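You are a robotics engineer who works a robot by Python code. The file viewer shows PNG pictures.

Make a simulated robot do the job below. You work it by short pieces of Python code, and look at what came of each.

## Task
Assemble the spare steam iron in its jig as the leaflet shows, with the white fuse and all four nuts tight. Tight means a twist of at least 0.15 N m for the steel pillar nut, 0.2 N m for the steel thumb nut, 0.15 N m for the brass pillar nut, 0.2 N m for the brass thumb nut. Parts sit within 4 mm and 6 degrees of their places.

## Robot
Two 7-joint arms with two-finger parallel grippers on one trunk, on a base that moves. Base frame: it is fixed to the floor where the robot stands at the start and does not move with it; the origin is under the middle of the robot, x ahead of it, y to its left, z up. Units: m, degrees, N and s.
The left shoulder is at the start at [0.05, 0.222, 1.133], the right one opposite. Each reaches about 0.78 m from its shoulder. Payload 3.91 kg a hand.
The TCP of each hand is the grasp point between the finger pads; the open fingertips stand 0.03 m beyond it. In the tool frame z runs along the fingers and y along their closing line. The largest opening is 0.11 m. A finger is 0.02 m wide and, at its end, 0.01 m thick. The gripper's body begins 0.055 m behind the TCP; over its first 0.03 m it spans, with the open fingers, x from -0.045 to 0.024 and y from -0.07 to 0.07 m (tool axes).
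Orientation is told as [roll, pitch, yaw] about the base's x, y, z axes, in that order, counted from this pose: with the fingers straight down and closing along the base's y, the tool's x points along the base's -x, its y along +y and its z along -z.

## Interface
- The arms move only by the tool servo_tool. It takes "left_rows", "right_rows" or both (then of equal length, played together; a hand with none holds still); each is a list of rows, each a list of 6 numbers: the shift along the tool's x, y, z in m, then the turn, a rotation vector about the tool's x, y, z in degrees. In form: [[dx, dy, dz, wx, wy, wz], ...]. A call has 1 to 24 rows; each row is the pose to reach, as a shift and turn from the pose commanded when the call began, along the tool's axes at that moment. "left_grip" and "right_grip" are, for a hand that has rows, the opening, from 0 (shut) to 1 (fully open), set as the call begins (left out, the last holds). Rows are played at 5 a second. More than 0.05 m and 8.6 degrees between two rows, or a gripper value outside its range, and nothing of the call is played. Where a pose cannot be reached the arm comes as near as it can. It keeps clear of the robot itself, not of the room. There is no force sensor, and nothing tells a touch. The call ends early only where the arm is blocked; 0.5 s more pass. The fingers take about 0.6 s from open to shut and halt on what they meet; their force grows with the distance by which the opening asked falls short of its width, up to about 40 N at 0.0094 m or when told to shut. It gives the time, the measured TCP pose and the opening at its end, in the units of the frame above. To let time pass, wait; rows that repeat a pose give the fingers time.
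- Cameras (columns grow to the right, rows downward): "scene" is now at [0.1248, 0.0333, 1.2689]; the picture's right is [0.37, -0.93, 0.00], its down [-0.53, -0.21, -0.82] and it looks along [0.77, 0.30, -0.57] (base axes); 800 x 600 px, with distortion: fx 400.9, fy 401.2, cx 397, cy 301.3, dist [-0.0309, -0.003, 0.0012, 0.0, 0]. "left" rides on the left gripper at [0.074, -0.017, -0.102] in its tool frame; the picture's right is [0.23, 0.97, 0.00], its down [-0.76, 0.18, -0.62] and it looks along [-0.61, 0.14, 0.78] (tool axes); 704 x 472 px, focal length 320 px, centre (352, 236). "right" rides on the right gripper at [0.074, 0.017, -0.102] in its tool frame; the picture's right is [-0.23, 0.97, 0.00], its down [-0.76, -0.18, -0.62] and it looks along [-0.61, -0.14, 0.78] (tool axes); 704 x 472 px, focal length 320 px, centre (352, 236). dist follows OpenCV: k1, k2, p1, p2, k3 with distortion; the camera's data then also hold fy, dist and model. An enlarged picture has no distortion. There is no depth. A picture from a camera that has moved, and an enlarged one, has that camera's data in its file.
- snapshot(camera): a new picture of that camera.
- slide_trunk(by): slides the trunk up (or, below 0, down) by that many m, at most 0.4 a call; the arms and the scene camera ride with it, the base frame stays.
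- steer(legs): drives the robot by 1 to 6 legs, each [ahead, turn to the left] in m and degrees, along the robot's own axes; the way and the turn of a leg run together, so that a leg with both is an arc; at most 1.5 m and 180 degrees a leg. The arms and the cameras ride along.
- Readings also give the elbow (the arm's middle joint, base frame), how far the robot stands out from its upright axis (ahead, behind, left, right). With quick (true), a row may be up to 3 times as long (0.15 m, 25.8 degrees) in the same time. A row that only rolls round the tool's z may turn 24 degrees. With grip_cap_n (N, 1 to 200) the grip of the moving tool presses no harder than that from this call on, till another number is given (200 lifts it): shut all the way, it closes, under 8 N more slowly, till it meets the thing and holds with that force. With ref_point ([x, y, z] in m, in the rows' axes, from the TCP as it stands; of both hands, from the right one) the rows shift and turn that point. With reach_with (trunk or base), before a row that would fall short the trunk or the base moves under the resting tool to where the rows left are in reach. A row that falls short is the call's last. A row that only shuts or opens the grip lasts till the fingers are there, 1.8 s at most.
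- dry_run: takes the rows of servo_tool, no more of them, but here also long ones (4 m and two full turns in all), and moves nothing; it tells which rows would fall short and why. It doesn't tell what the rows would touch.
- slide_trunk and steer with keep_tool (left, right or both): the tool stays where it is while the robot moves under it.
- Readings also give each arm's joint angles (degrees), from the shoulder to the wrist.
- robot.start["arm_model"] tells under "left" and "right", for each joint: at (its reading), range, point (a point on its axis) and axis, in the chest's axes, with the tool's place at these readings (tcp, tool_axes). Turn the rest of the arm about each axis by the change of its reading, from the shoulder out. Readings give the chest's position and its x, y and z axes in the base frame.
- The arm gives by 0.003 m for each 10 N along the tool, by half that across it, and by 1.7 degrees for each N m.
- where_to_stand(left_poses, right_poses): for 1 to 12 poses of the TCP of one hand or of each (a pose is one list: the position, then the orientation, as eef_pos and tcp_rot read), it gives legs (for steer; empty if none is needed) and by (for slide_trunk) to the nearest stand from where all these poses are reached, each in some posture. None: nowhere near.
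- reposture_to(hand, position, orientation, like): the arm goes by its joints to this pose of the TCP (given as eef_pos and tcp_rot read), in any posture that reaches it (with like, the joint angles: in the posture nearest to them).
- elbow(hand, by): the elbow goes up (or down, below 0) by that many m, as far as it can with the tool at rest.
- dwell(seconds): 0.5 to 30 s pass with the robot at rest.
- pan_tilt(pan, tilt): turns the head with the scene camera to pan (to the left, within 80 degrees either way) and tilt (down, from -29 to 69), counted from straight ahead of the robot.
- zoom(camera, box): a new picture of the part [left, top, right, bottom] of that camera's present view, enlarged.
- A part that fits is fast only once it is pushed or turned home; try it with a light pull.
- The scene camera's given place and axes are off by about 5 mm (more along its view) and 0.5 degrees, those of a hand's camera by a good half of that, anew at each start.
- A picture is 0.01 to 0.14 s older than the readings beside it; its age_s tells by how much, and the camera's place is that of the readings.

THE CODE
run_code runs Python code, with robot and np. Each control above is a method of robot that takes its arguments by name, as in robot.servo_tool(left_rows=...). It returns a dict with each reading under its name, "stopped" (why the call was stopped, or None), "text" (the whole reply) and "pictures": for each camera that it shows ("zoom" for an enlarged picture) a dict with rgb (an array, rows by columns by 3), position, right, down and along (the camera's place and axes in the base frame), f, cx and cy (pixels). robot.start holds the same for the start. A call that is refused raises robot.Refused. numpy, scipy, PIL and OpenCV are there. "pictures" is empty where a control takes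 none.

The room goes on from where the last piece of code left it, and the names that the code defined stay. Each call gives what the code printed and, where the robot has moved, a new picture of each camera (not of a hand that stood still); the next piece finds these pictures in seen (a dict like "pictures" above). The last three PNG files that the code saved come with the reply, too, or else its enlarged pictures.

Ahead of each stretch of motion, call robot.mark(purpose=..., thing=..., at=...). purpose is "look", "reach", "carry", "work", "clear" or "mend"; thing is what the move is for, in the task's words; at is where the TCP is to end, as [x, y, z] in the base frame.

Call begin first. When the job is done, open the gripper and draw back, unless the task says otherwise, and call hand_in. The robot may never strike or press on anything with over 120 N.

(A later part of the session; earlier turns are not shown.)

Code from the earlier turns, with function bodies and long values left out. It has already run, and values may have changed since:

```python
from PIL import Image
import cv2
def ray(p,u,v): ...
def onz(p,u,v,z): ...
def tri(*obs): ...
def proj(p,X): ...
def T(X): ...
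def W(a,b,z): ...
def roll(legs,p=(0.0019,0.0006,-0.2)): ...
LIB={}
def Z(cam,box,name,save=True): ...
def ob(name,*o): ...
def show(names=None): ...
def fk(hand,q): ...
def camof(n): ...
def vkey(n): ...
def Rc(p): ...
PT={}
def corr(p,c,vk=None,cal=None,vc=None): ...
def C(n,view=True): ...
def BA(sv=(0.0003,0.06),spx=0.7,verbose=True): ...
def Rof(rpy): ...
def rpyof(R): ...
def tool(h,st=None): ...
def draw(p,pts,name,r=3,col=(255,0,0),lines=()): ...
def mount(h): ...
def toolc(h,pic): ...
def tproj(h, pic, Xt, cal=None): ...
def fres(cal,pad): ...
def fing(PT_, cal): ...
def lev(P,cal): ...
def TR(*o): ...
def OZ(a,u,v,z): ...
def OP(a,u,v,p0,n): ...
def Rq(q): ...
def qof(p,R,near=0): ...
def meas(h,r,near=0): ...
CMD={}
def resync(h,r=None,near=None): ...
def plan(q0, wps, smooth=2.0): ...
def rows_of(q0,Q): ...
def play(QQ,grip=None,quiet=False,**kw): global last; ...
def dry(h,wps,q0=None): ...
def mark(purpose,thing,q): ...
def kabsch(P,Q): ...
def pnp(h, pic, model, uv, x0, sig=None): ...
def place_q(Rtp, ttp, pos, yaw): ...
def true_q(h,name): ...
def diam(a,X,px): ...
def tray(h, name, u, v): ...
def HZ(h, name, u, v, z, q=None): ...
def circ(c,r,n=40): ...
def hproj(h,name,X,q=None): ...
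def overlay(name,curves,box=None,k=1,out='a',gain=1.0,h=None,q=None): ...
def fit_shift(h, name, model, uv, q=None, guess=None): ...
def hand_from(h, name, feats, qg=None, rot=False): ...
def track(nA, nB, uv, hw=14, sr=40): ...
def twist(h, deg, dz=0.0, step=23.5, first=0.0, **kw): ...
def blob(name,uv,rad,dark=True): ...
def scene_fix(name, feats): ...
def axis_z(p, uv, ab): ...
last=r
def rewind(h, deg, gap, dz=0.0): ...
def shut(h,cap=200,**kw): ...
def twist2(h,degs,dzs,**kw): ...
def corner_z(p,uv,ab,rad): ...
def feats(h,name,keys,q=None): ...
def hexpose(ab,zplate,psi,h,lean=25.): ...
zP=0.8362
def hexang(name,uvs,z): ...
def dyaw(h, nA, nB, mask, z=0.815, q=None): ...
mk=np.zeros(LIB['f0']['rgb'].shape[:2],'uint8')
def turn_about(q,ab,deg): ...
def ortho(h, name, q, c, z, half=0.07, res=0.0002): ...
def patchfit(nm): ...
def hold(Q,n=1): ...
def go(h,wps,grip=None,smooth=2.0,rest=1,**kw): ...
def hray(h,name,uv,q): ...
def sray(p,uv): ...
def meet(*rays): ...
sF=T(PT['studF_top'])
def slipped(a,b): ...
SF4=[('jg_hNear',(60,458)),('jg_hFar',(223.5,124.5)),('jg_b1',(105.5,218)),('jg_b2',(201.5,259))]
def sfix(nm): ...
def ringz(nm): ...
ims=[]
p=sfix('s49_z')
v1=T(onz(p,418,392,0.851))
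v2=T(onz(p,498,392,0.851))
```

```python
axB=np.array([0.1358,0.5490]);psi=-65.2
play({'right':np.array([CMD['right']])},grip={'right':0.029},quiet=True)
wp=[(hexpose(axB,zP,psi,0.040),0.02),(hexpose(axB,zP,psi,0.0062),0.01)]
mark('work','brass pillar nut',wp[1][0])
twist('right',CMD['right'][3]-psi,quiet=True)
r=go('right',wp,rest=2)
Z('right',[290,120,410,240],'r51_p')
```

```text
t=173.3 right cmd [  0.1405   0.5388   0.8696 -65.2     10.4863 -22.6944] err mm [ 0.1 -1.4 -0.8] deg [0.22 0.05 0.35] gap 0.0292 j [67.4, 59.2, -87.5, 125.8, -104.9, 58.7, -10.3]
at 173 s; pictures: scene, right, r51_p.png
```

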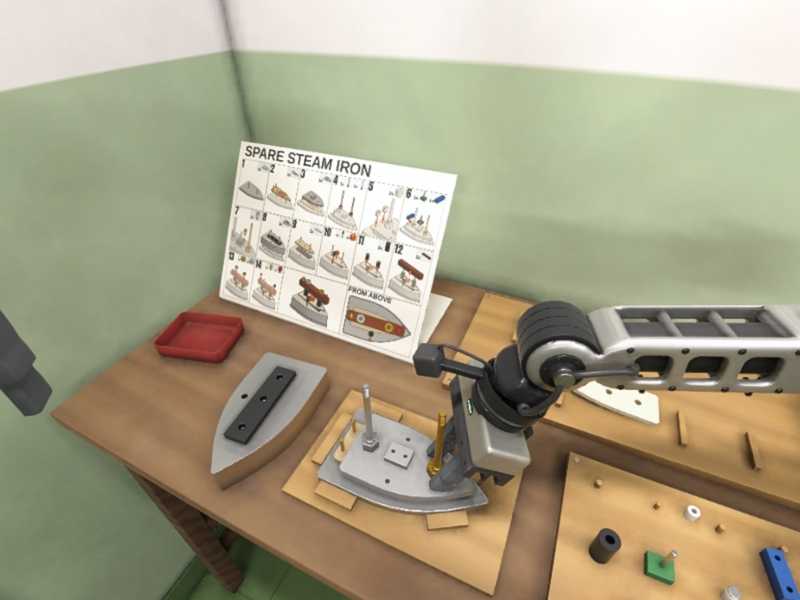

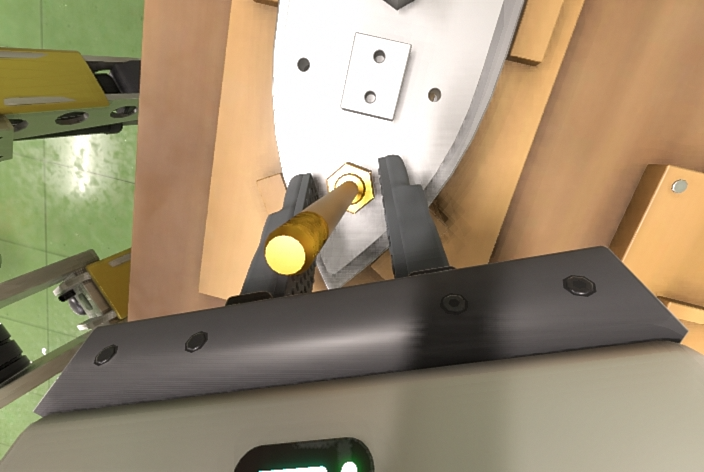

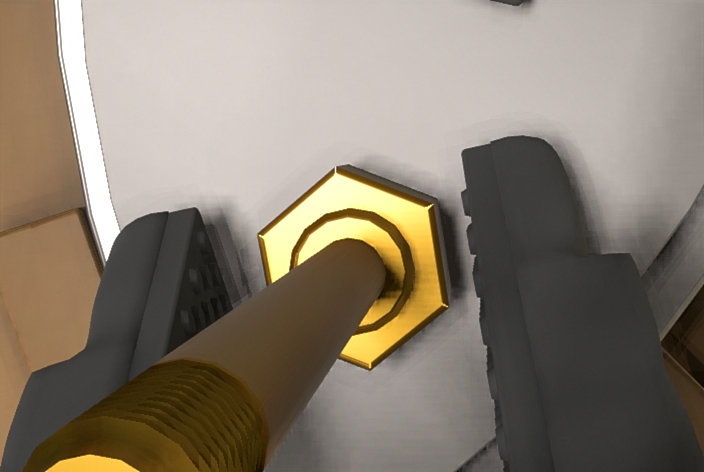

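```python
P,a=hexang('r51_p',[(258,234),(336,166),(434,203),(448,306),(370,370)],0.8515);axB=(P[0]+P[3]+P[1]+P[4])[:2]/4;print(a,axB)
q0=hexpose(axB,zP,np.mean(a)-90-0.5,0.0062)
r=play({'right':np.array([q0]*4)},grip={'right':0},grip_cap_n=18)
Z('right',[290,120,410,240],'r52_p',save=False)
r=play({'right':np.array([turn_about(q0,axB,d) for d in(3,7,11,15,19,23,25,25,25)])})
Z('right',[100,0,600,240],'g2',save=False);Z('right',[290,120,410,240],'r53_p')
print(track('r52_p','r53_p',(328,172),14,30),track('r52_p','r53_p',(364,370),14,30))
```

```text
[23.15, 22.98, 21.71, 23.26] [0.1371 0.5496]
t=174.4 right cmd [  0.1414   0.5392   0.8696 -67.725    9.4763 -23.1344] err mm [-0.2 -1.6 -0.6] deg [-0.05  0.14 -0.16] gap 0.0196 j [68.6, 59.6, -89.3, 126.5, -106.5, 57.2, -6.5]
t=176.3 right cmd [  0.1366   0.5383   0.8696 -92.725   -1.1886 -24.9717] err mm [-1.7 -2.2  0.7] deg [ 0.67  0.47 -0.22] gap 0.0199 j [64.0, 58.7, -87.2, 133.3, -125.1, 62.7, 29.4]
(array([325.3239, 173.0762]), 0.9845213294029236) (array([366.3684, 370.1118]), 0.8279452919960022)
at 176 s; pictures: scene, right, r53_p.png
```

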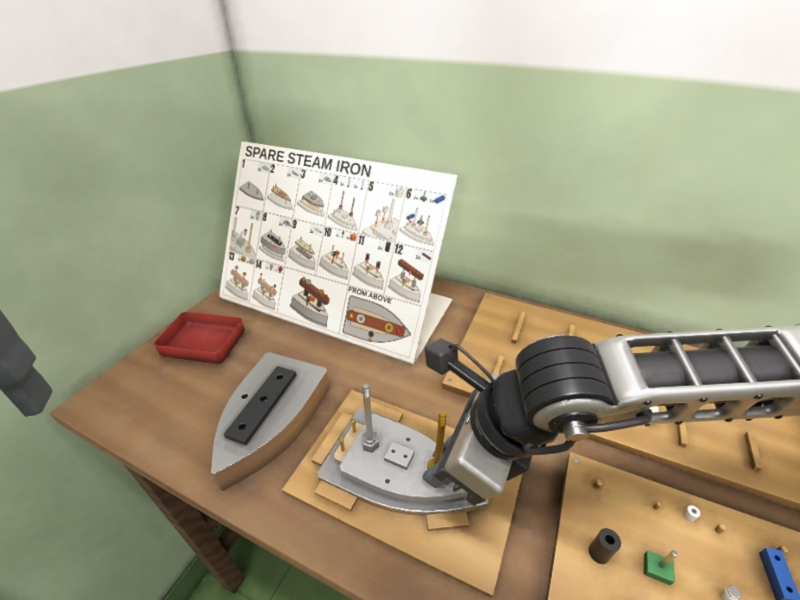

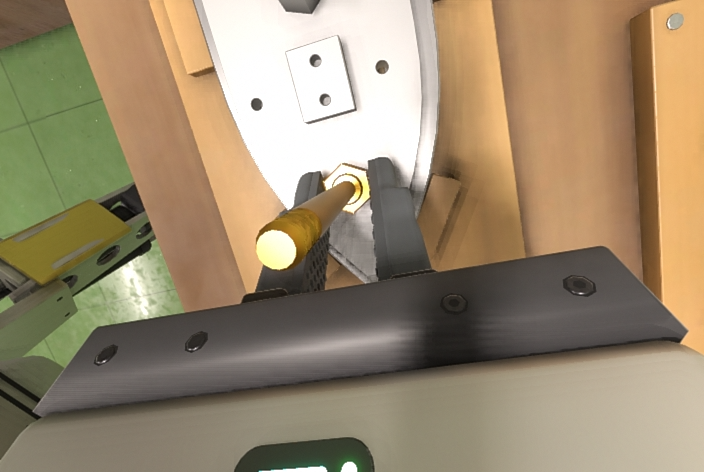

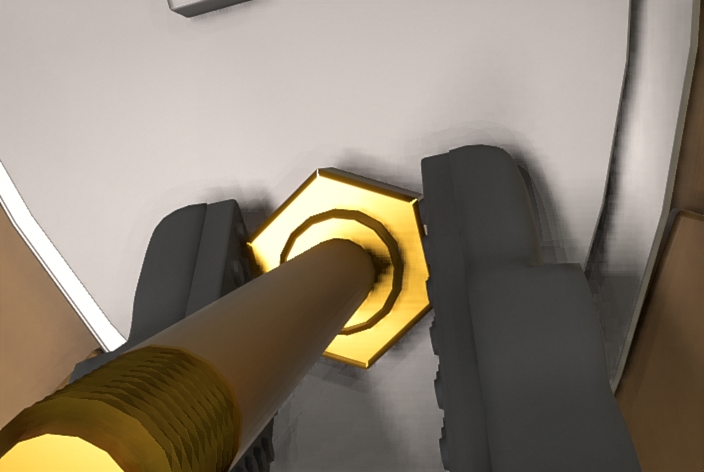

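```python
r=play({'right':np.array([turn_about(q0,axB,d) for d in(27,28,28,28)])})
Z('right',[100,0,600,240],'g2',save=False);Z('right',[290,120,410,240],'r53_p',save=False)
print(track('r52_p','r53_p',(328,172),14,30),track('r52_p','r53_p',(364,370),14,30))
q=CMD['right'];r=play({'right':np.array([q]*3)},grip={'right':0.029})
Z('right',[100,0,600,240],'g3',save=False)
print('spring-back',dyaw('right','g2','g3',mk,z=0.83))
```

```text
t=177.2 right cmd [  0.136    0.5384   0.8696 -95.725   -2.4938 -24.8753] err mm [-1.3 -1.3  0.7] deg [0.22 0.12 0.19] gap 0.0202 j [63.5, 57.7, -86.8, 133.8, -127.2, 64.9, 34.3]
(array([322.6647, 176.8185]), 0.9564045071601868) (array([370.6041, 371.8878]), 0.8087694048881531)
t=178.2 right cmd [  0.136    0.5384   0.8696 -95.725   -2.4938 -24.8753] err mm [-0.  -1.9  0. ] deg [0.12 0.06 0.09] gap 0.0294 j [63.5, 57.9, -86.7, 133.8, -127.1, 64.8, 34.1]
spring-back (np.float64(-0.15127486551291866), 31, 39)
at 178 s; pictures: scene, right, 340_zoom.png, 341_zoom.png, 343_zoom.png
```

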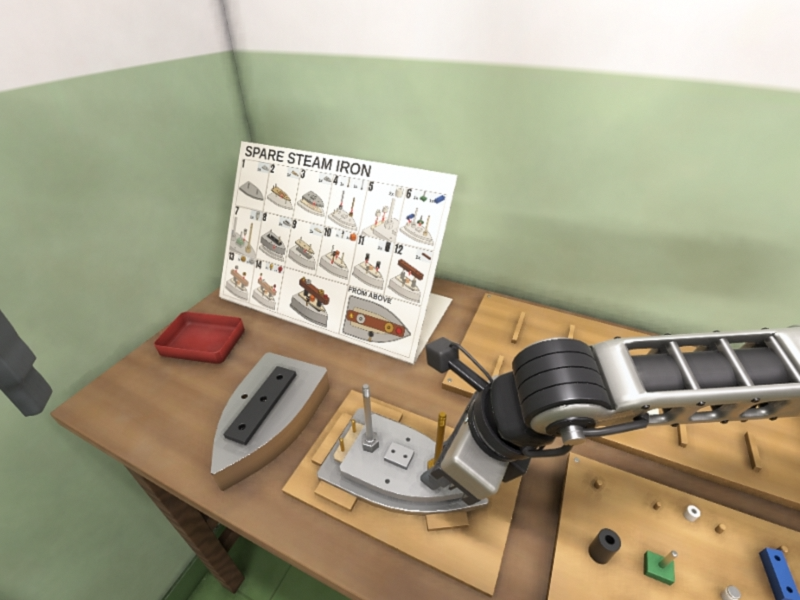

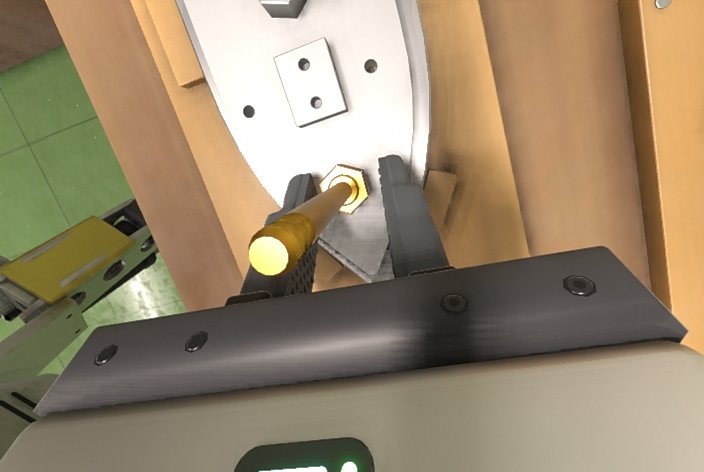

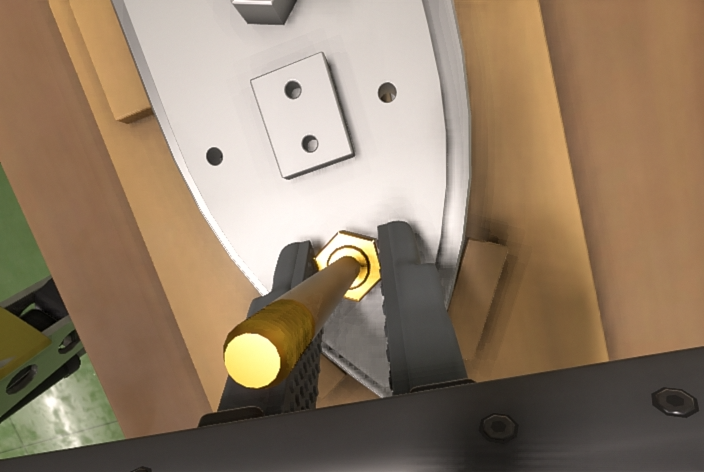

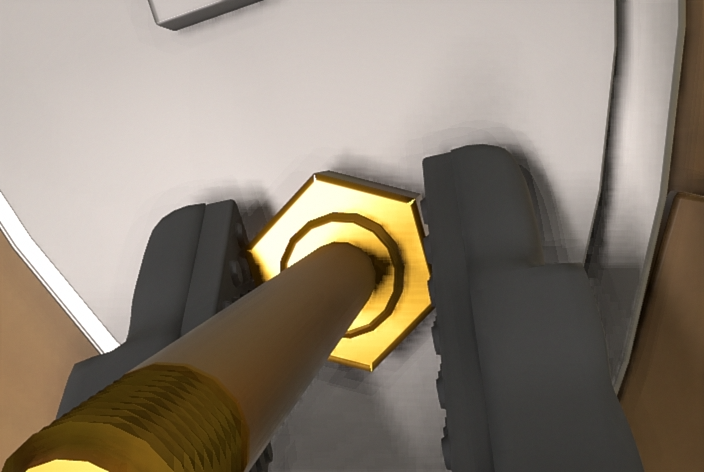

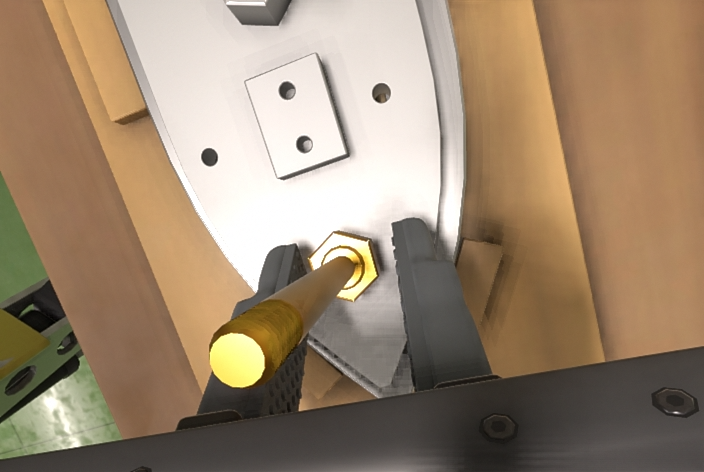

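```python
P,a=hexang('g3',[(307,259),(339,232),(373,239),(380,273),(353,302)],0.8515);print(a,(P[0]+P[3]+P[1]+P[4])[:2]/4)
axB=(P[0]+P[3]+P[1]+P[4])[:2]/4;q0=hexpose(axB,zP,-94.0,0.0062)
r=play({'right':np.array([q0]*4)},grip={'right':0},grip_cap_n=27)
Z('right',[290,120,410,240],'r52_p',save=False)
r=play({'right':np.array([turn_about(q0,axB,d) for d in(3,7,11,14,16,16,16)])})
Z('right',[100,0,600,240],'g2',save=False);Z('right',[290,120,410,240],'r53_p')
print(track('r52_p','r53_p',(325,173),14,30),track('r52_p','r53_p',(366,368),14,30))
q=CMD['right'];r=play({'right':np.array([q]*3)},grip={'right':0.029})
Z('right',[100,0,600,240],'g3',save=False)
print('spring-back',dyaw('right','g2','g3',mk,z=0.83))
Image.fromarray(LIB['r52_p']['rgb']).save('a.png')
```

```text
[-8.35, 1.32, -5.08, 0.19] [0.1362 0.5498]
t=179.2 right cmd [  0.1354   0.5386   0.8696 -94.      -1.7439 -24.9391] err mm [-0.2 -1.9  0.3] deg [0.28 0.03 0.1 ] gap 0.0196 j [63.7, 57.9, -86.9, 133.6, -126.2, 64.2, 31.9]
t=180.6 right cmd [   0.1323    0.5392    0.8696 -110.       -8.5505  -23.4923] err mm [-0.1 -1.4 -0.4] deg [ 0.58  0.12 -0.15] gap 0.0197 j [61.4, 54.5, -86.4, 135.9, -135.5, 72.3, 52.8]
(array([324.5073, 173.0514]), 0.9698897004127502) (array([366.8307, 367.8288]), 0.9628478288650513)
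t=181.6 right cmd [   0.1323    0.5392    0.8696 -110.       -8.5505  -23.4923] err mm [-0.3 -1.4 -0.4] deg [ 0.08 -0.02  0.11] gap 0.0292 j [61.3, 54.3, -86.3, 136.0, -135.7, 72.7, 53.5]
spring-back (np.float64(-0.6218404255164053), 37, 64)
at 182 s; pictures: scene, right, r53_p.png, a.png
```

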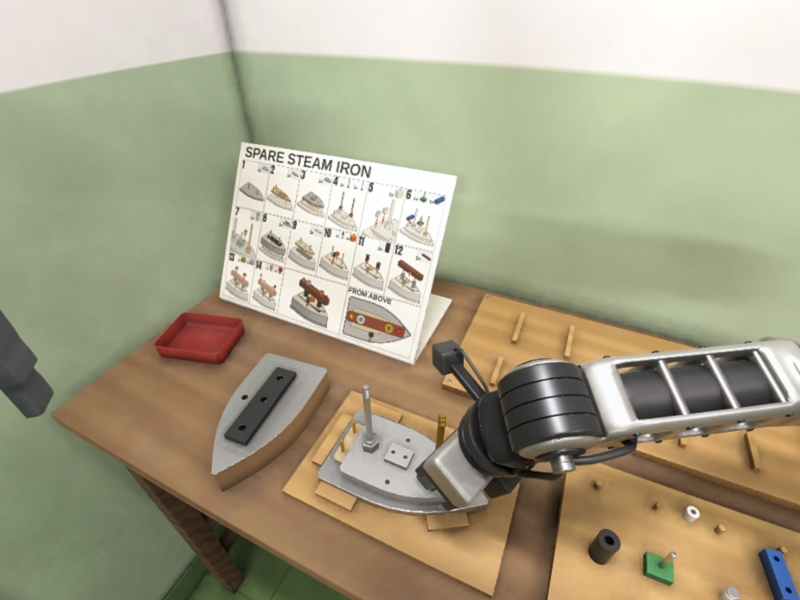

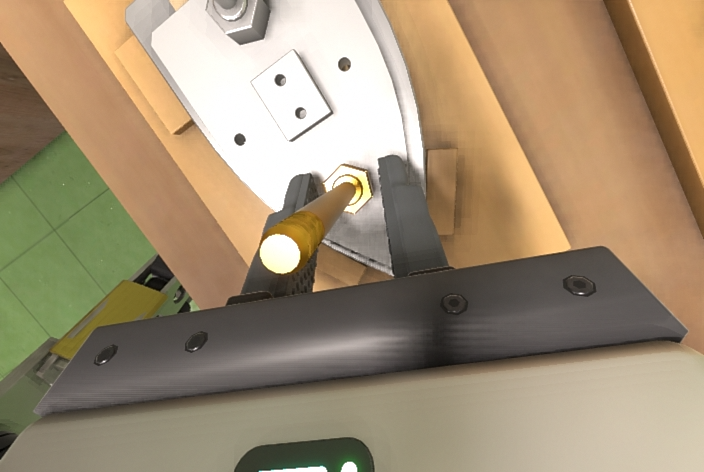

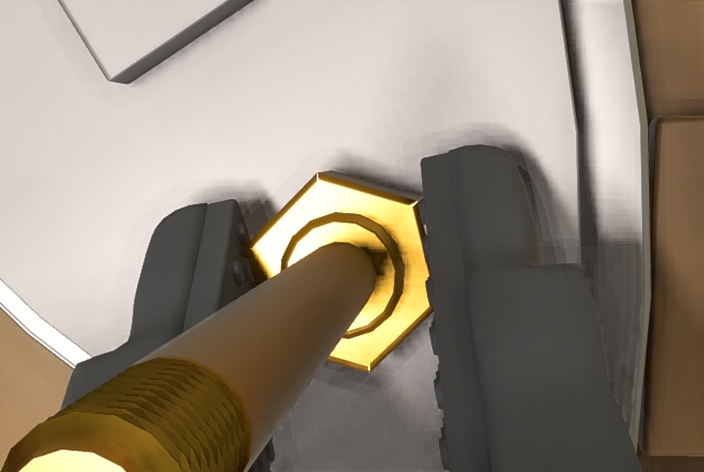

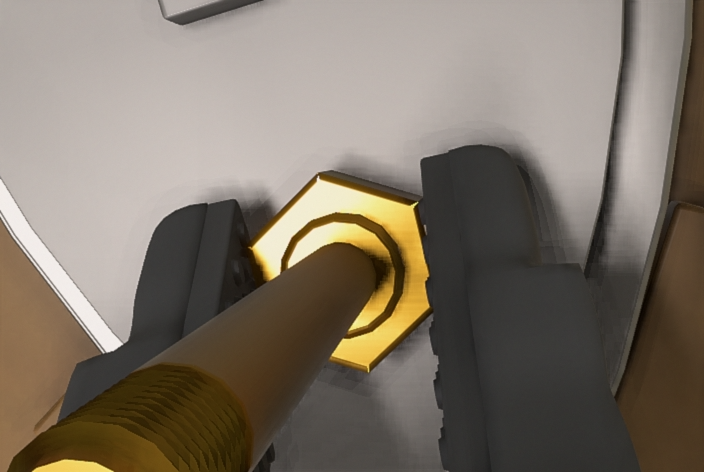

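```python
def tippose(tip,yaw,lean,xoff=0.0):
    # hand pose with the fingertips' middle at tip; lean>0 leans toward the camera's side; xoff moves the tip to the camera's side
    d=-np.array([np.cos(np.radians(yaw)),np.sin(np.radians(yaw))]);q=np.array([0,0,0,yaw,lean*d[0],lean*d[1]])
    q[:3]=np.array(tip)+[*(xoff*d),0]-Rq(q)@[0,0,0.03];return q
def up(q,dz): return np.array(q)+[0,0,dz,0,0,0]
zB=0.8138
bA=T(PT['beadA']);qg=tippose([bA[0],bA[1]+0.001,zB+0.0048],-90,20,0.0)
q=CMD['right']
wp=[(q+[-0.004,-0.014,0.03,0,0,0],0.02),([0.19,0.40,0.93,-97,-2,0],0.045),(up(qg,0.05),0.04),(up(qg,0.016),0.02)]
pN=T(PT['pinN']);qpl=tippose([pN[0],pN[1],0.8245+0.0048],-90,20)
dry('right',wp+[(qg,0.02),(up(qg,0.1),.04),([0.22,0.6,1.0,-90,0,20],.04),(up(qpl,.1),.04),(qpl,.04)])
Q=plan(q,wp)
mark('clear','brass pillar nut',Q[2]);play({'right':Q[:3]},quiet=True)
mark('reach','first bead',qg)
r=play({'right':hold(Q[3:])},grip={'right':0.024})
Z('right',[290,110,410,230],'r54_b');Z('scene',[660,470,760,545],'s54_b');Z('scene',[315,385,475,505],'s54_jig')
```

```text
30 rows; every row is in reach
t=184.8 right cmd [  0.2157   0.2792   0.8628 -90.      -0.      20.    ] err mm [ 1.  -1.2 -1. ] deg [-0.06 -0.17 -0.1 ] gap 0.0239 j [62.2, 86.3, -86.6, 129.7, -109.2, 92.4, -5.0]
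at 185 s; pictures: scene, right, r54_b.png, s54_b.png, s54_jig.png
```

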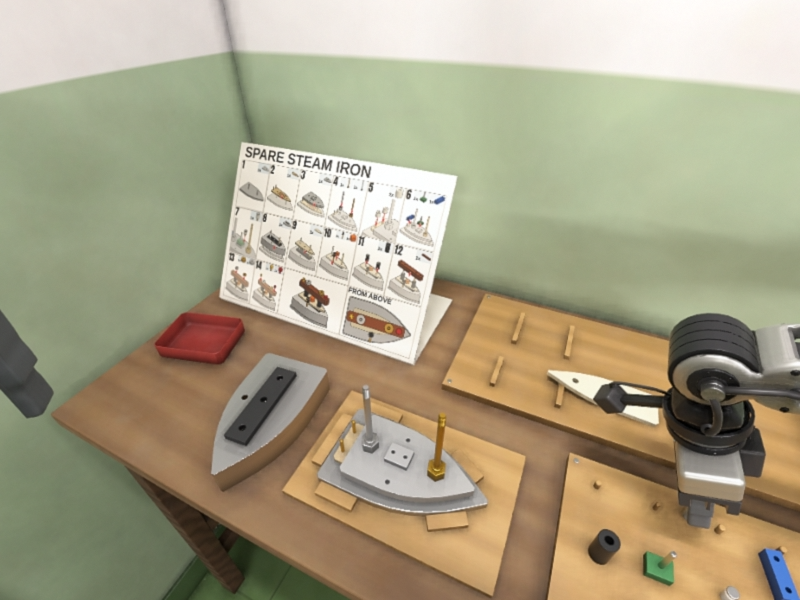

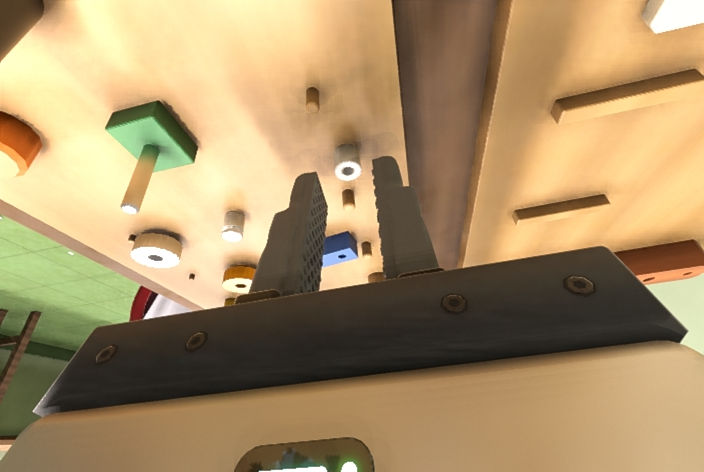

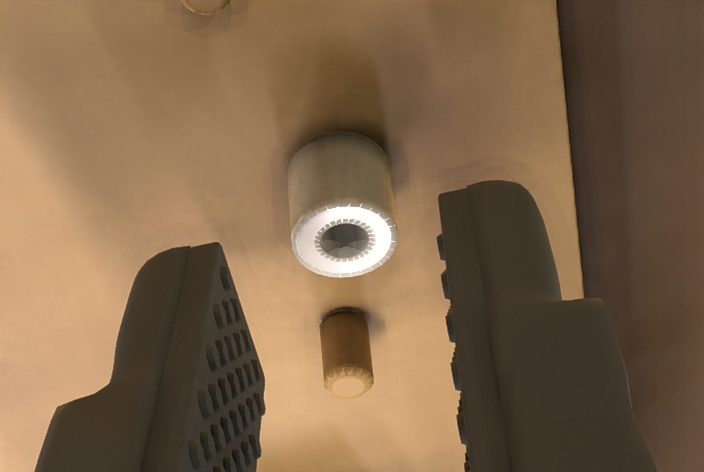

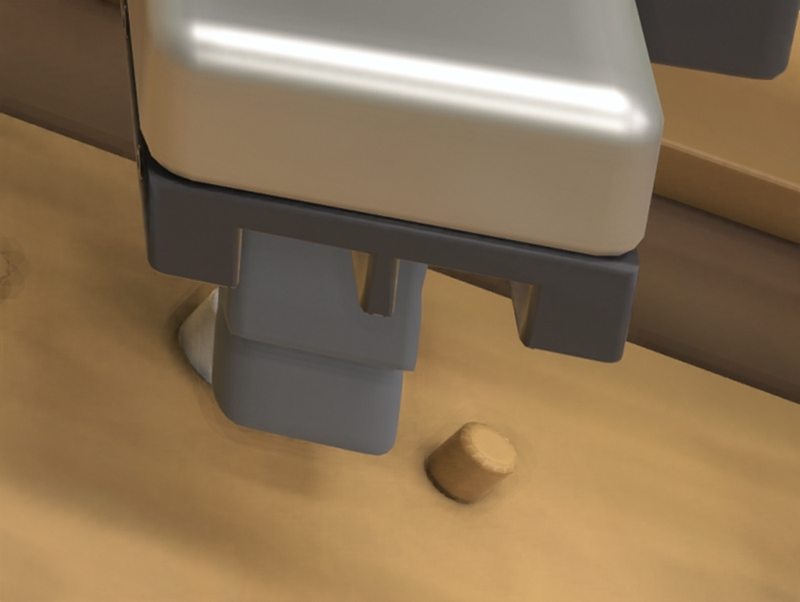

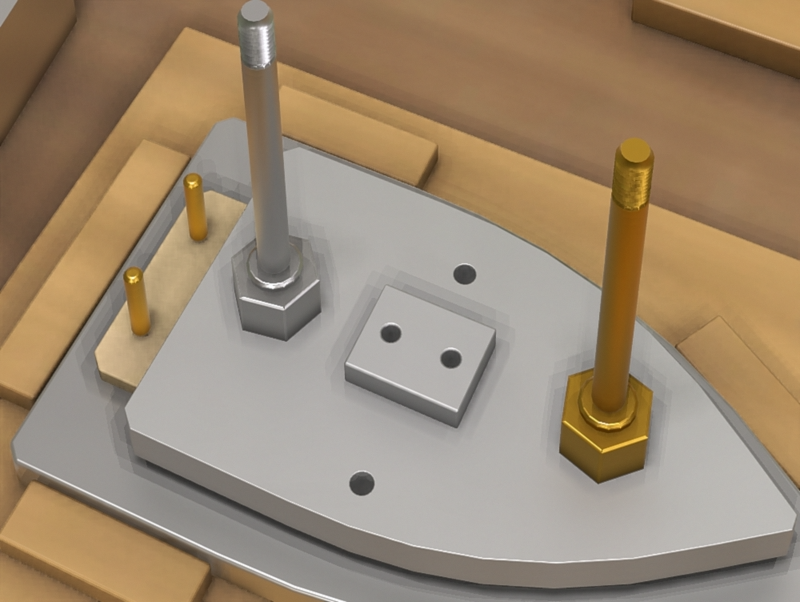

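```python
def hdiam(h,name,X,px,q=None):
    q=CMD[h] if q is None else q;o,d=tray(h,name,LIB[name]['cx'],LIB[name]['cy']);return px*((Rq(q).T@(X-q[:3])-o)@d)/LIB[name]['f']
t=HZ('right','r54_b',344.5,240.5,0.8266);print(t,hdiam('right','r54_b',t,107),hdiam('right','r54_b',t,50),'base edge',HZ('right','r54_b',340,131,zB+0.0003),'peg',HZ('right','r54_b',349,385,T(PT['peg1'])[2]+.0003),T(PT['peg1']))
overlay('r54_b',[circ(t,.007),circ(t-[0,0,.012],.007)],[250,100,450,300],3)
qg=tippose([t[0],t[1],zB+0.0050],-90,20,0.0005)
r=go('right',[(qg,0.008)],smooth=1.0,rest=0)
r=play({'right':np.array([qg]*3)},grip={'right':0},grip_cap_n=15)
Z('right',[290,110,410,230],'r55_b')
```

```text
[0.2161 0.2692 0.8266] 0.012963064615561197 0.006057506829701494 base edge [0.2177 0.2749 0.8141] peg [0.2101 0.2392 0.8253] [0.2096 0.2394 0.825 ]
t=185.7 right cmd [  0.2161   0.2799   0.847  -90.      -0.      20.    ] err mm [ 0.4 -1.  -1.4] deg [-0.08 -0.07 -0.1 ] gap 0.0239 j [60.4, 84.9, -87.7, 128.4, -111.2, 90.4, -4.3]
t=187.5 right cmd [  0.2161   0.2799   0.847  -90.      -0.      20.    ] err mm [-0.6 -1.6 -0.2] deg [-0.06 -0.17 -0.1 ] gap 0.0116 j [60.4, 84.9, -87.7, 128.2, -111.2, 90.4, -4.3]
at 188 s; pictures: scene, right, a.png, r55_b.png
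```

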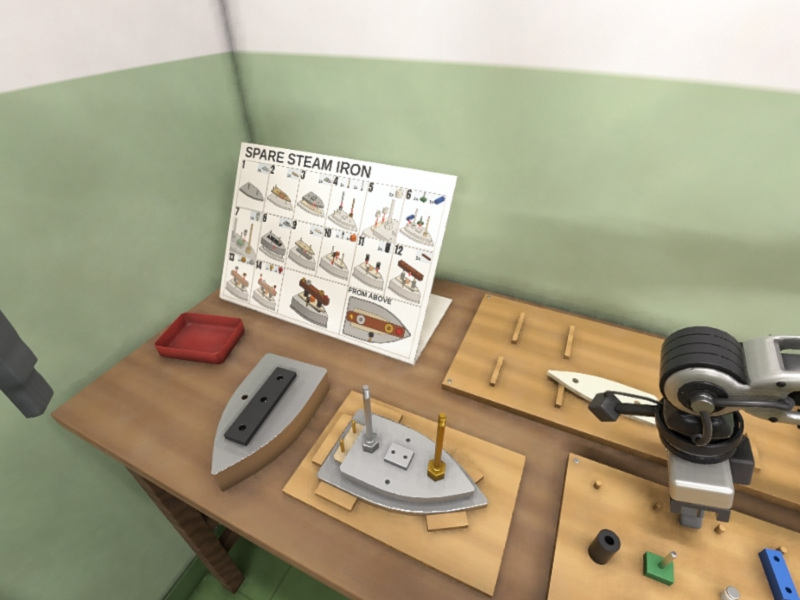

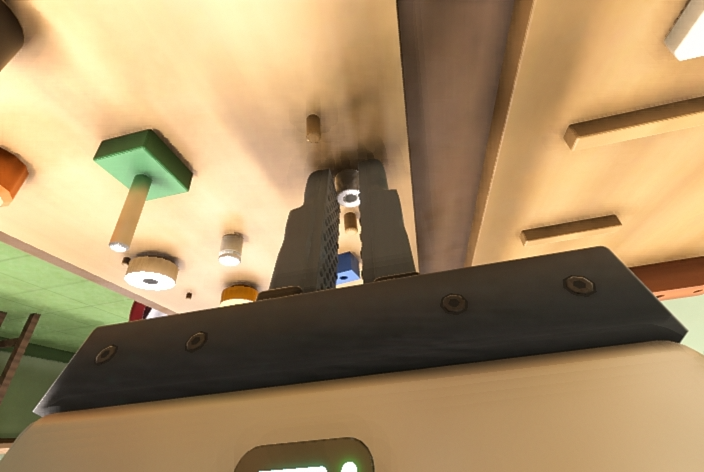

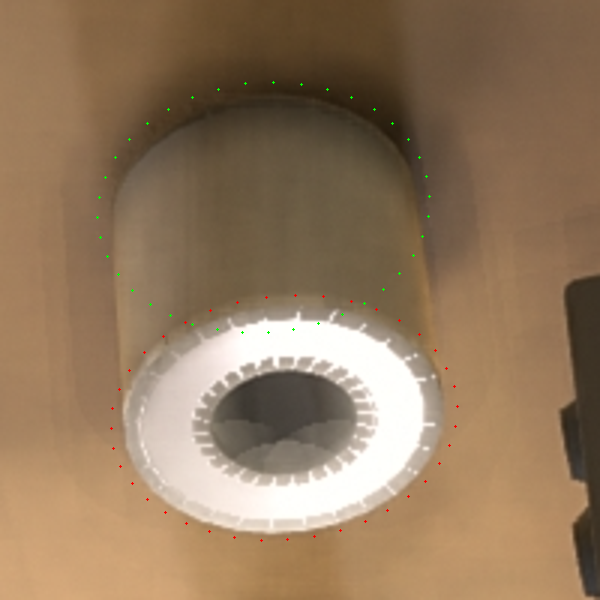

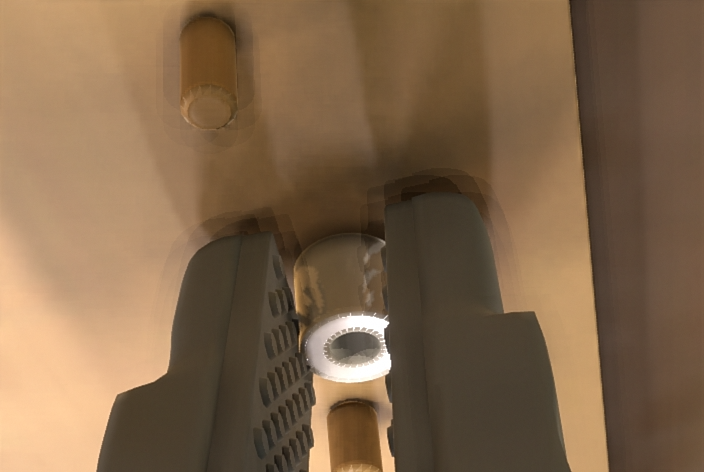

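```python
q=CMD['right'];tb=Rq(q).T@(HZ('right','r55_b',354,348,0.8266)-q[:3]);print('bead top in tool',tb)
def over(q,pt_tool,target): q=np.array(q,float);q[:3]=np.array(target)-Rq(q)@pt_tool;return q
pinN=np.array([0.1207,0.6680,0.8492]);pinF=pinN+[0.030,0,0]
qp=over(q,tb,pinF+[0,0,0.012+0.004])
wp=[(up(q,0.03),0.02),([0.235,0.40,0.93,-90,0,20],0.045),([0.235,0.66,0.945,-90,0,20],0.048),(qp+[0.03,0.008,0.035,0,0,0],0.04),(qp+[0,0,0.015,0,0,0],0.02),(qp,0.01)]
print(qp);dry('right',wp)
```

```text
bead top in tool [-0.0034  0.0002  0.0229]
[  0.1505   0.679    0.8856 -90.      -0.      20.    ]
17 rows; every row is in reach
at 188 s; pictures: scene
```

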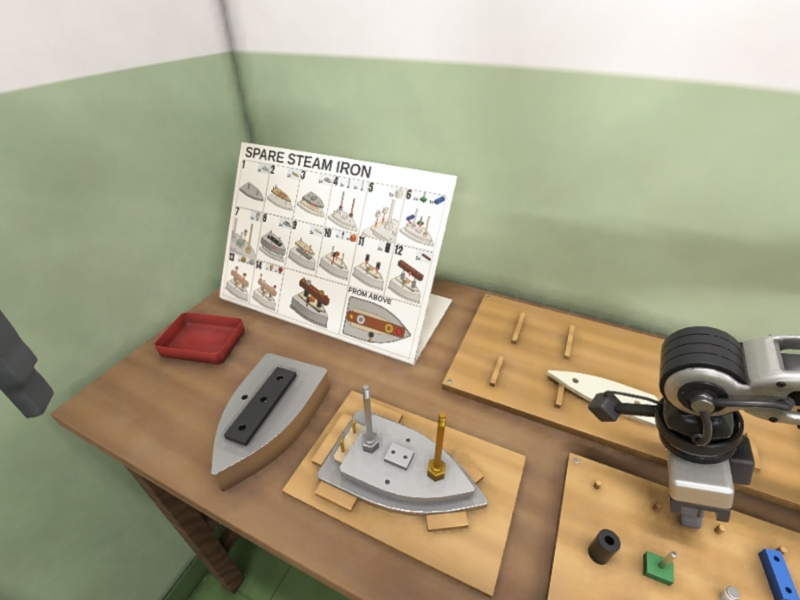

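```python
mark('carry','first bead',up(qp,-0.028))
r=go('right',wp)
Z('right',[250,80,450,240],'r56_b');Z('scene',[315,385,415,460],'s56_b')
```

```text
t=191.4 right cmd [  0.1505   0.679    0.8856 -90.      -0.      20.    ] err mm [-1.1 -2.5  0.1] deg [-0.08 -0.07  0.  ] gap 0.0116 j [85.2, 4.4, -100.0, 68.2, -86.1, 98.0, 12.9]
at 191 s; pictures: scene, right, r56_b.png, s56_b.png
```

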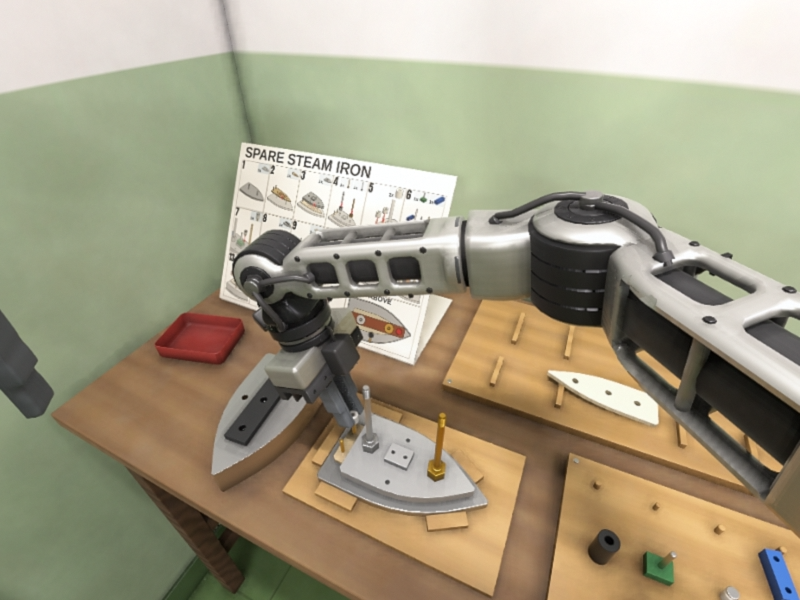

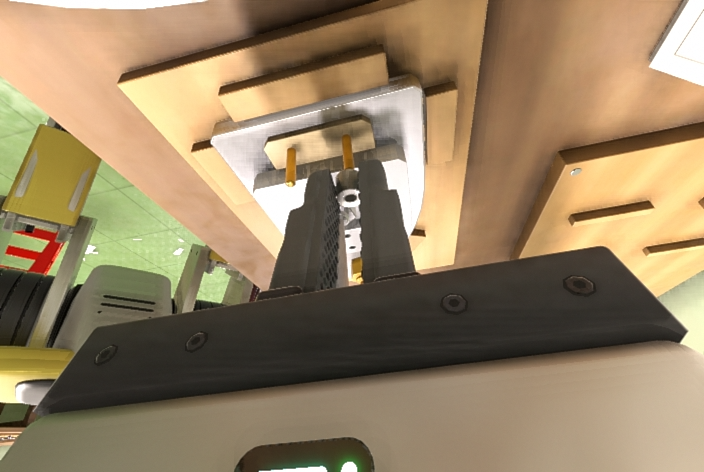

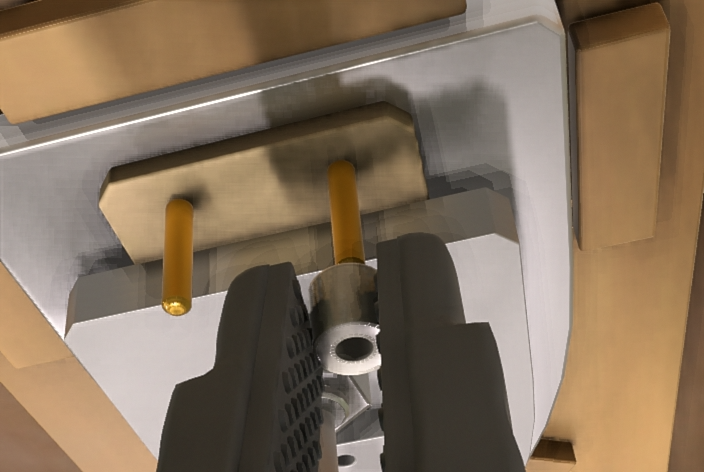

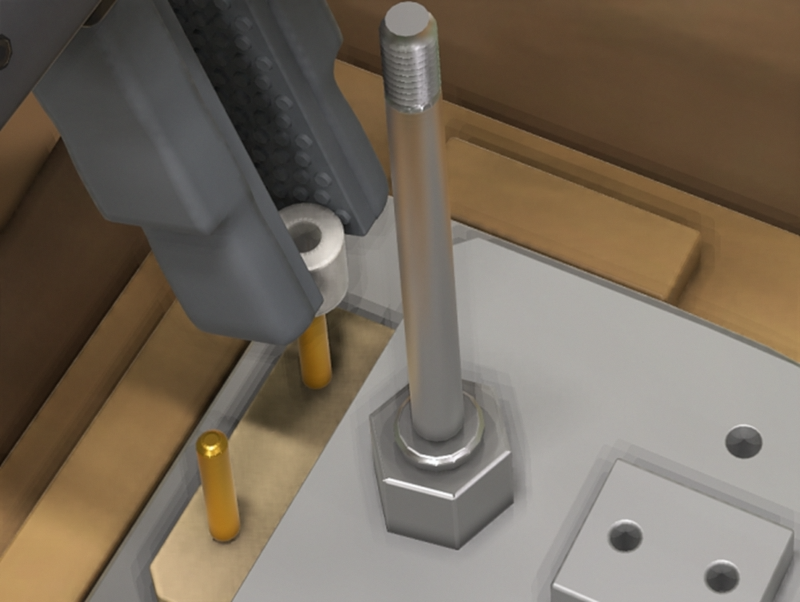

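```python
pinF_top=None
p,e=scene_fix('s56_b',[('jg_hFar',(743.5,441)),('jg_b1',(625.5,535.5)),('jg_b2',(722,576))]);print(e)
p54,e=scene_fix('s54_jig',[('jg_hFar',(464.5,273.5)),('jg_b1',(390.5,332.5)),('jg_b2',(451,358)),('jg_hNear',(362,483))]);print(e)
zt=0.8490
pinN=T(onz(p54,133,273,zt));pinF=T(onz(p54,192.5,178.5,zt));print(pinN,pinF,T(onz(p,212,440,zt)),T(onz(p,225,531,zt-.024)),T(onz(p,317,378,zt-.024)))
qt,e=hand_from('right','r56_b',[(pinN,(176.5,307.5)),(pinN-[0,0,.024],(180,209)),(pinF-[0,0,.024],(342,170))]);print(qt,e,qt-CMD['right'])
print(meet(sray(p,(305,236)),hray('right','r56_b',(353.5,348.5),qt)),qt[:3]+Rq(qt)@tb)
```

```text
0.8443847122190391
0.6978353328348135
[0.1202 0.6681 0.849 ] [0.1502 0.6684 0.849 ] [0.1201 0.668  0.849 ] [0.1195 0.6676 0.825 ] [0.1498 0.6682 0.825 ]
[  0.1491   0.6795   0.8856 -89.9469  -0.      20.    ] 1.277981979239911 [-0.0014  0.0005  0.      0.0531  0.      0.    ]
(array([0.1493, 0.6672, 0.8641]), 0.0002) [0.1493 0.6685 0.8652]
at 191 s; pictures: none, as the robot has not moved
```

```python
q=CMD['right']+[0.0007,0.0008,0,0,0,0]
r=go('right',[(up(q,-0.002),0.003),(up(q,-0.008),0.004),(up(q,-0.0265),0.008)],smooth=1.0)
Z('right',[250,80,450,240],'r57_b');Z('scene',[315,395,415,470],'s57_b')
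```

```text
t=193.1 right cmd [  0.1512   0.6798   0.8591 -90.      -0.      20.    ] err mm [-0.3 -1.8  0.4] deg [-0.08 -0.07  0.  ] gap 0.0116 j [82.5, 3.5, -101.5, 65.8, -87.9, 95.5, 11.7]
at 193 s; pictures: scene, right, r57_b.png, s57_b.png
```

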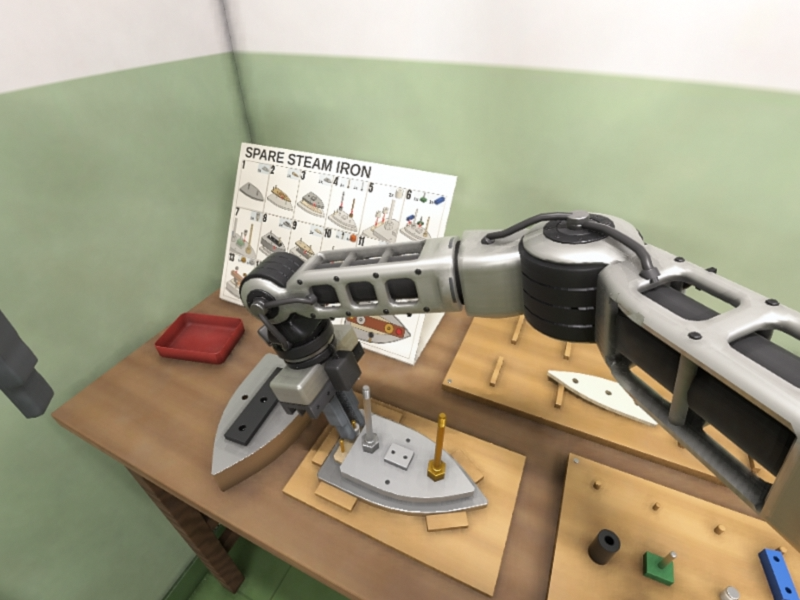

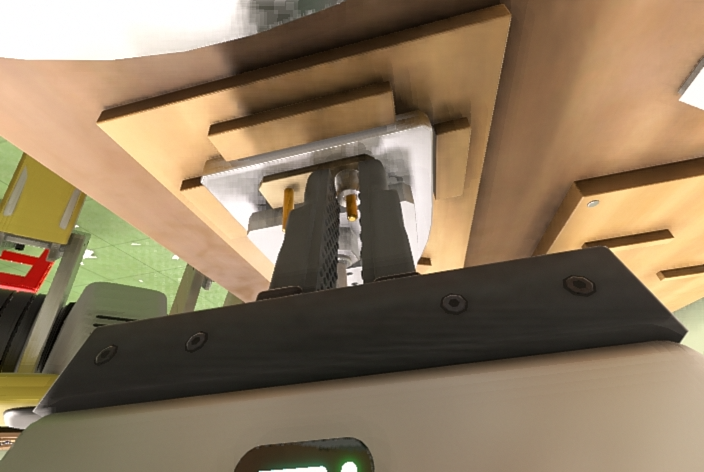

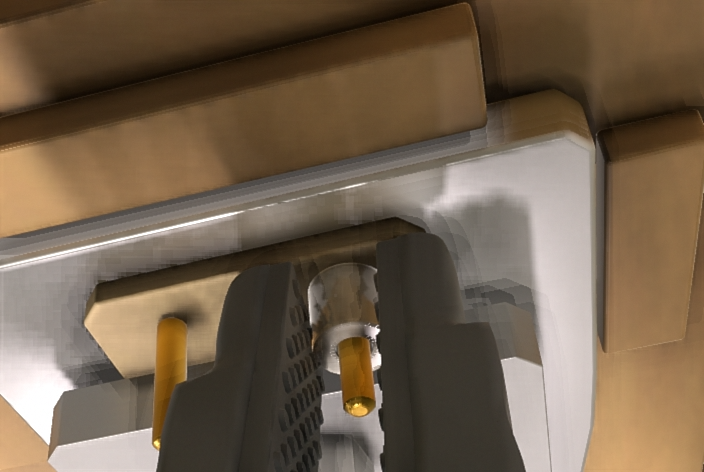

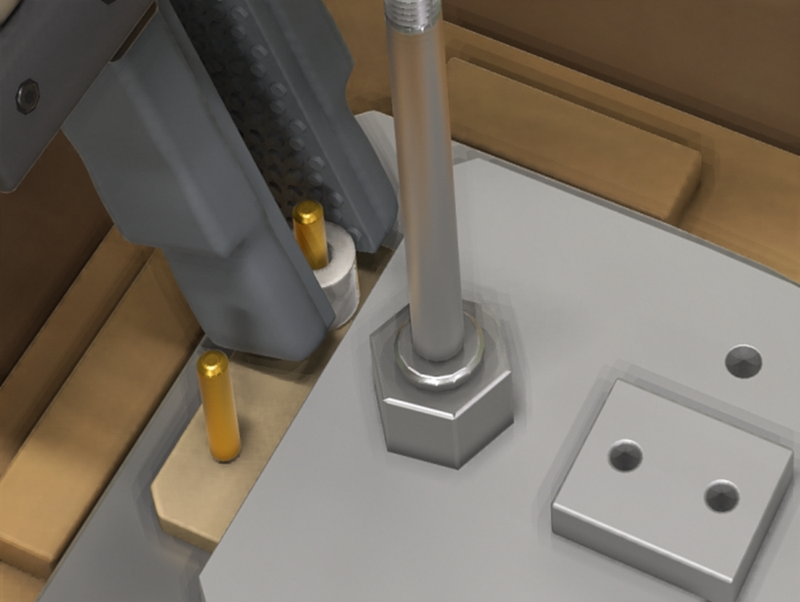

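```python
q=CMD['right'];q_beadF=q.copy()
mark('clear','first bead',up(q,0.05))
play({'right':np.array([q])},grip={'right':0.019},quiet=True)
bB=T(PT['beadB']);qg=tippose([bB[0]+0.0005,bB[1]+0.001,zB+0.0050],-90,20,0.0005)
wp=[(up(q,0.04),0.015),([0.19,0.685,0.94,-90,0,20],0.035),([0.235,0.64,0.955,-90,0,20],0.045),([0.235,0.2,0.955,-90,0,20],0.049),(up(qg,0.075),0.045),(up(qg,0.02),0.025)]
dry('right',wp+[(qg,0.02)])
Q=plan(q,wp);play({'right':Q[:4]},quiet=True)
mark('reach','second bead',qg)
r=play({'right':hold(Q[4:])},grip={'right':0.024})
Z('right',[290,110,410,230],'r58_b');Z('scene',[315,395,415,470],'s58_b')
```

```text
23 rows; every row is in reach
t=198.9 right cmd [  0.1938   0.0751   0.867  -90.      -0.      20.    ] err mm [ 0.9 -2.1 -0.2] deg [-0.1   0.03 -0.2 ] gap 0.0236 j [87.2, 129.0, -112.2, 127.6, -119.3, 83.1, -46.8]
at 199 s; pictures: scene, right, r58_b.png, s58_b.png
```

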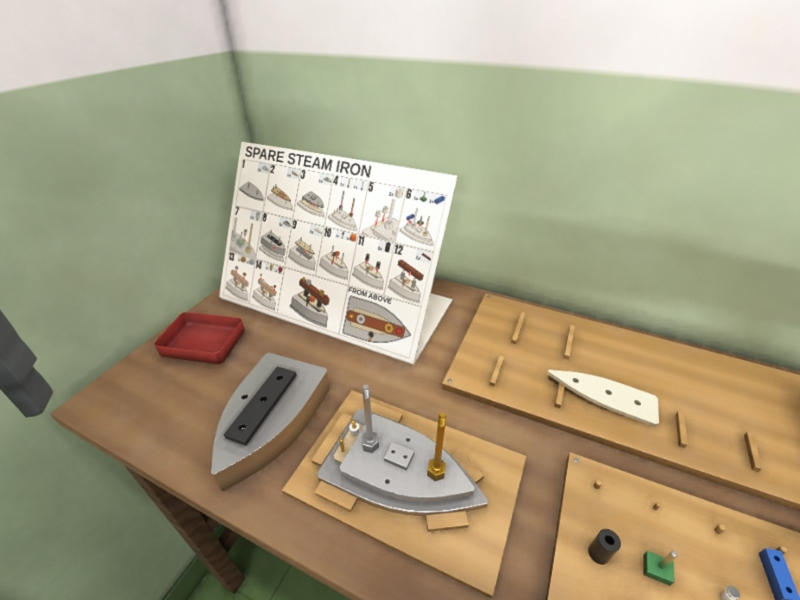

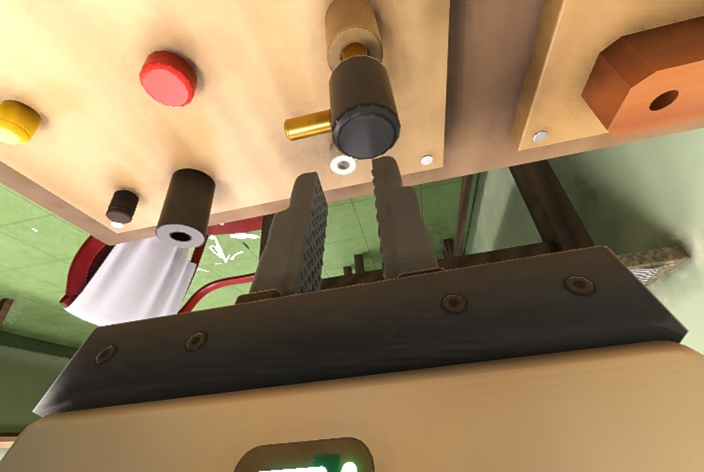

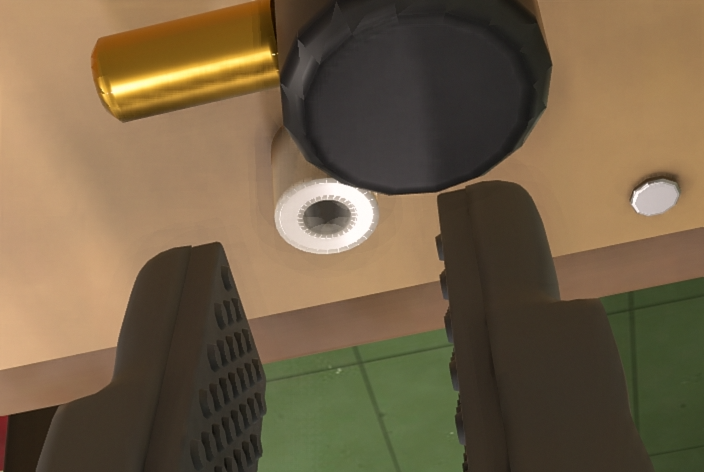

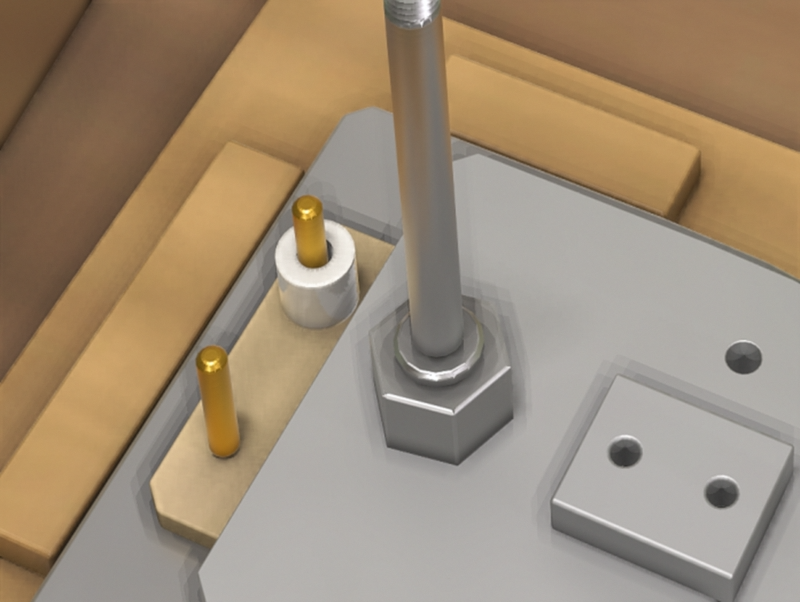

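```python
t=HZ('right','r58_b',327,216,0.8266);print(t,HZ('right','r58_b',654,197,0.8153),T(PT['scr2']))
qg=tippose([t[0],t[1],zB+0.0050],-90,20,0.0005)
r=go('right',[(qg,0.008)],smooth=1.0,rest=0,quiet=True)
r=play({'right':np.array([qg]*2)},grip={'right':0},grip_cap_n=15)
assert 0.010<r['right_finger_gap']<0.014
q=CMD['right']
qp=q_beadF+[-0.030,-0.0002,0.0275,0,0,0]
wp=[(up(q,0.05),0.02),([0.21,0.14,0.95,-90,0,20],0.04),([0.235,0.66,0.95,-90,0,20],0.049),(qp+[0.05,0.012,0.04,0,0,0],0.04),(qp+[0,0.002,0.02,0,0,0],0.025),(qp,0.01)]
mark('carry','second bead',up(qp,-0.0275))
r=go('right',wp)
Z('right',[250,80,450,240],'r59_b');Z('scene',[305,390,405,465],'s59_b')
```

```text
[0.1924 0.0654 0.8266] [0.2343 0.0448 0.8153] [0.2357 0.0427 0.8151]
t=201.5 right cmd [  0.1924   0.0762   0.847  -90.      -0.      20.    ] err mm [-0.2 -1.1 -0.2] deg [-0.1   0.03 -0.2 ] gap 0.012 j [86.9, 127.3, -116.6, 126.5, -121.8, 79.6, -44.3]
t=207.4 right cmd [  0.1212   0.6796   0.8866 -90.      -0.      20.    ] err mm [ 0.3 -0.5 -0.5] deg [-0.12  0.14 -0.1 ] gap 0.0119 j [84.5, 3.1, -99.3, 71.6, -86.1, 98.1, 17.8]
at 207 s; pictures: scene, right, r59_b.png, s59_b.png
```

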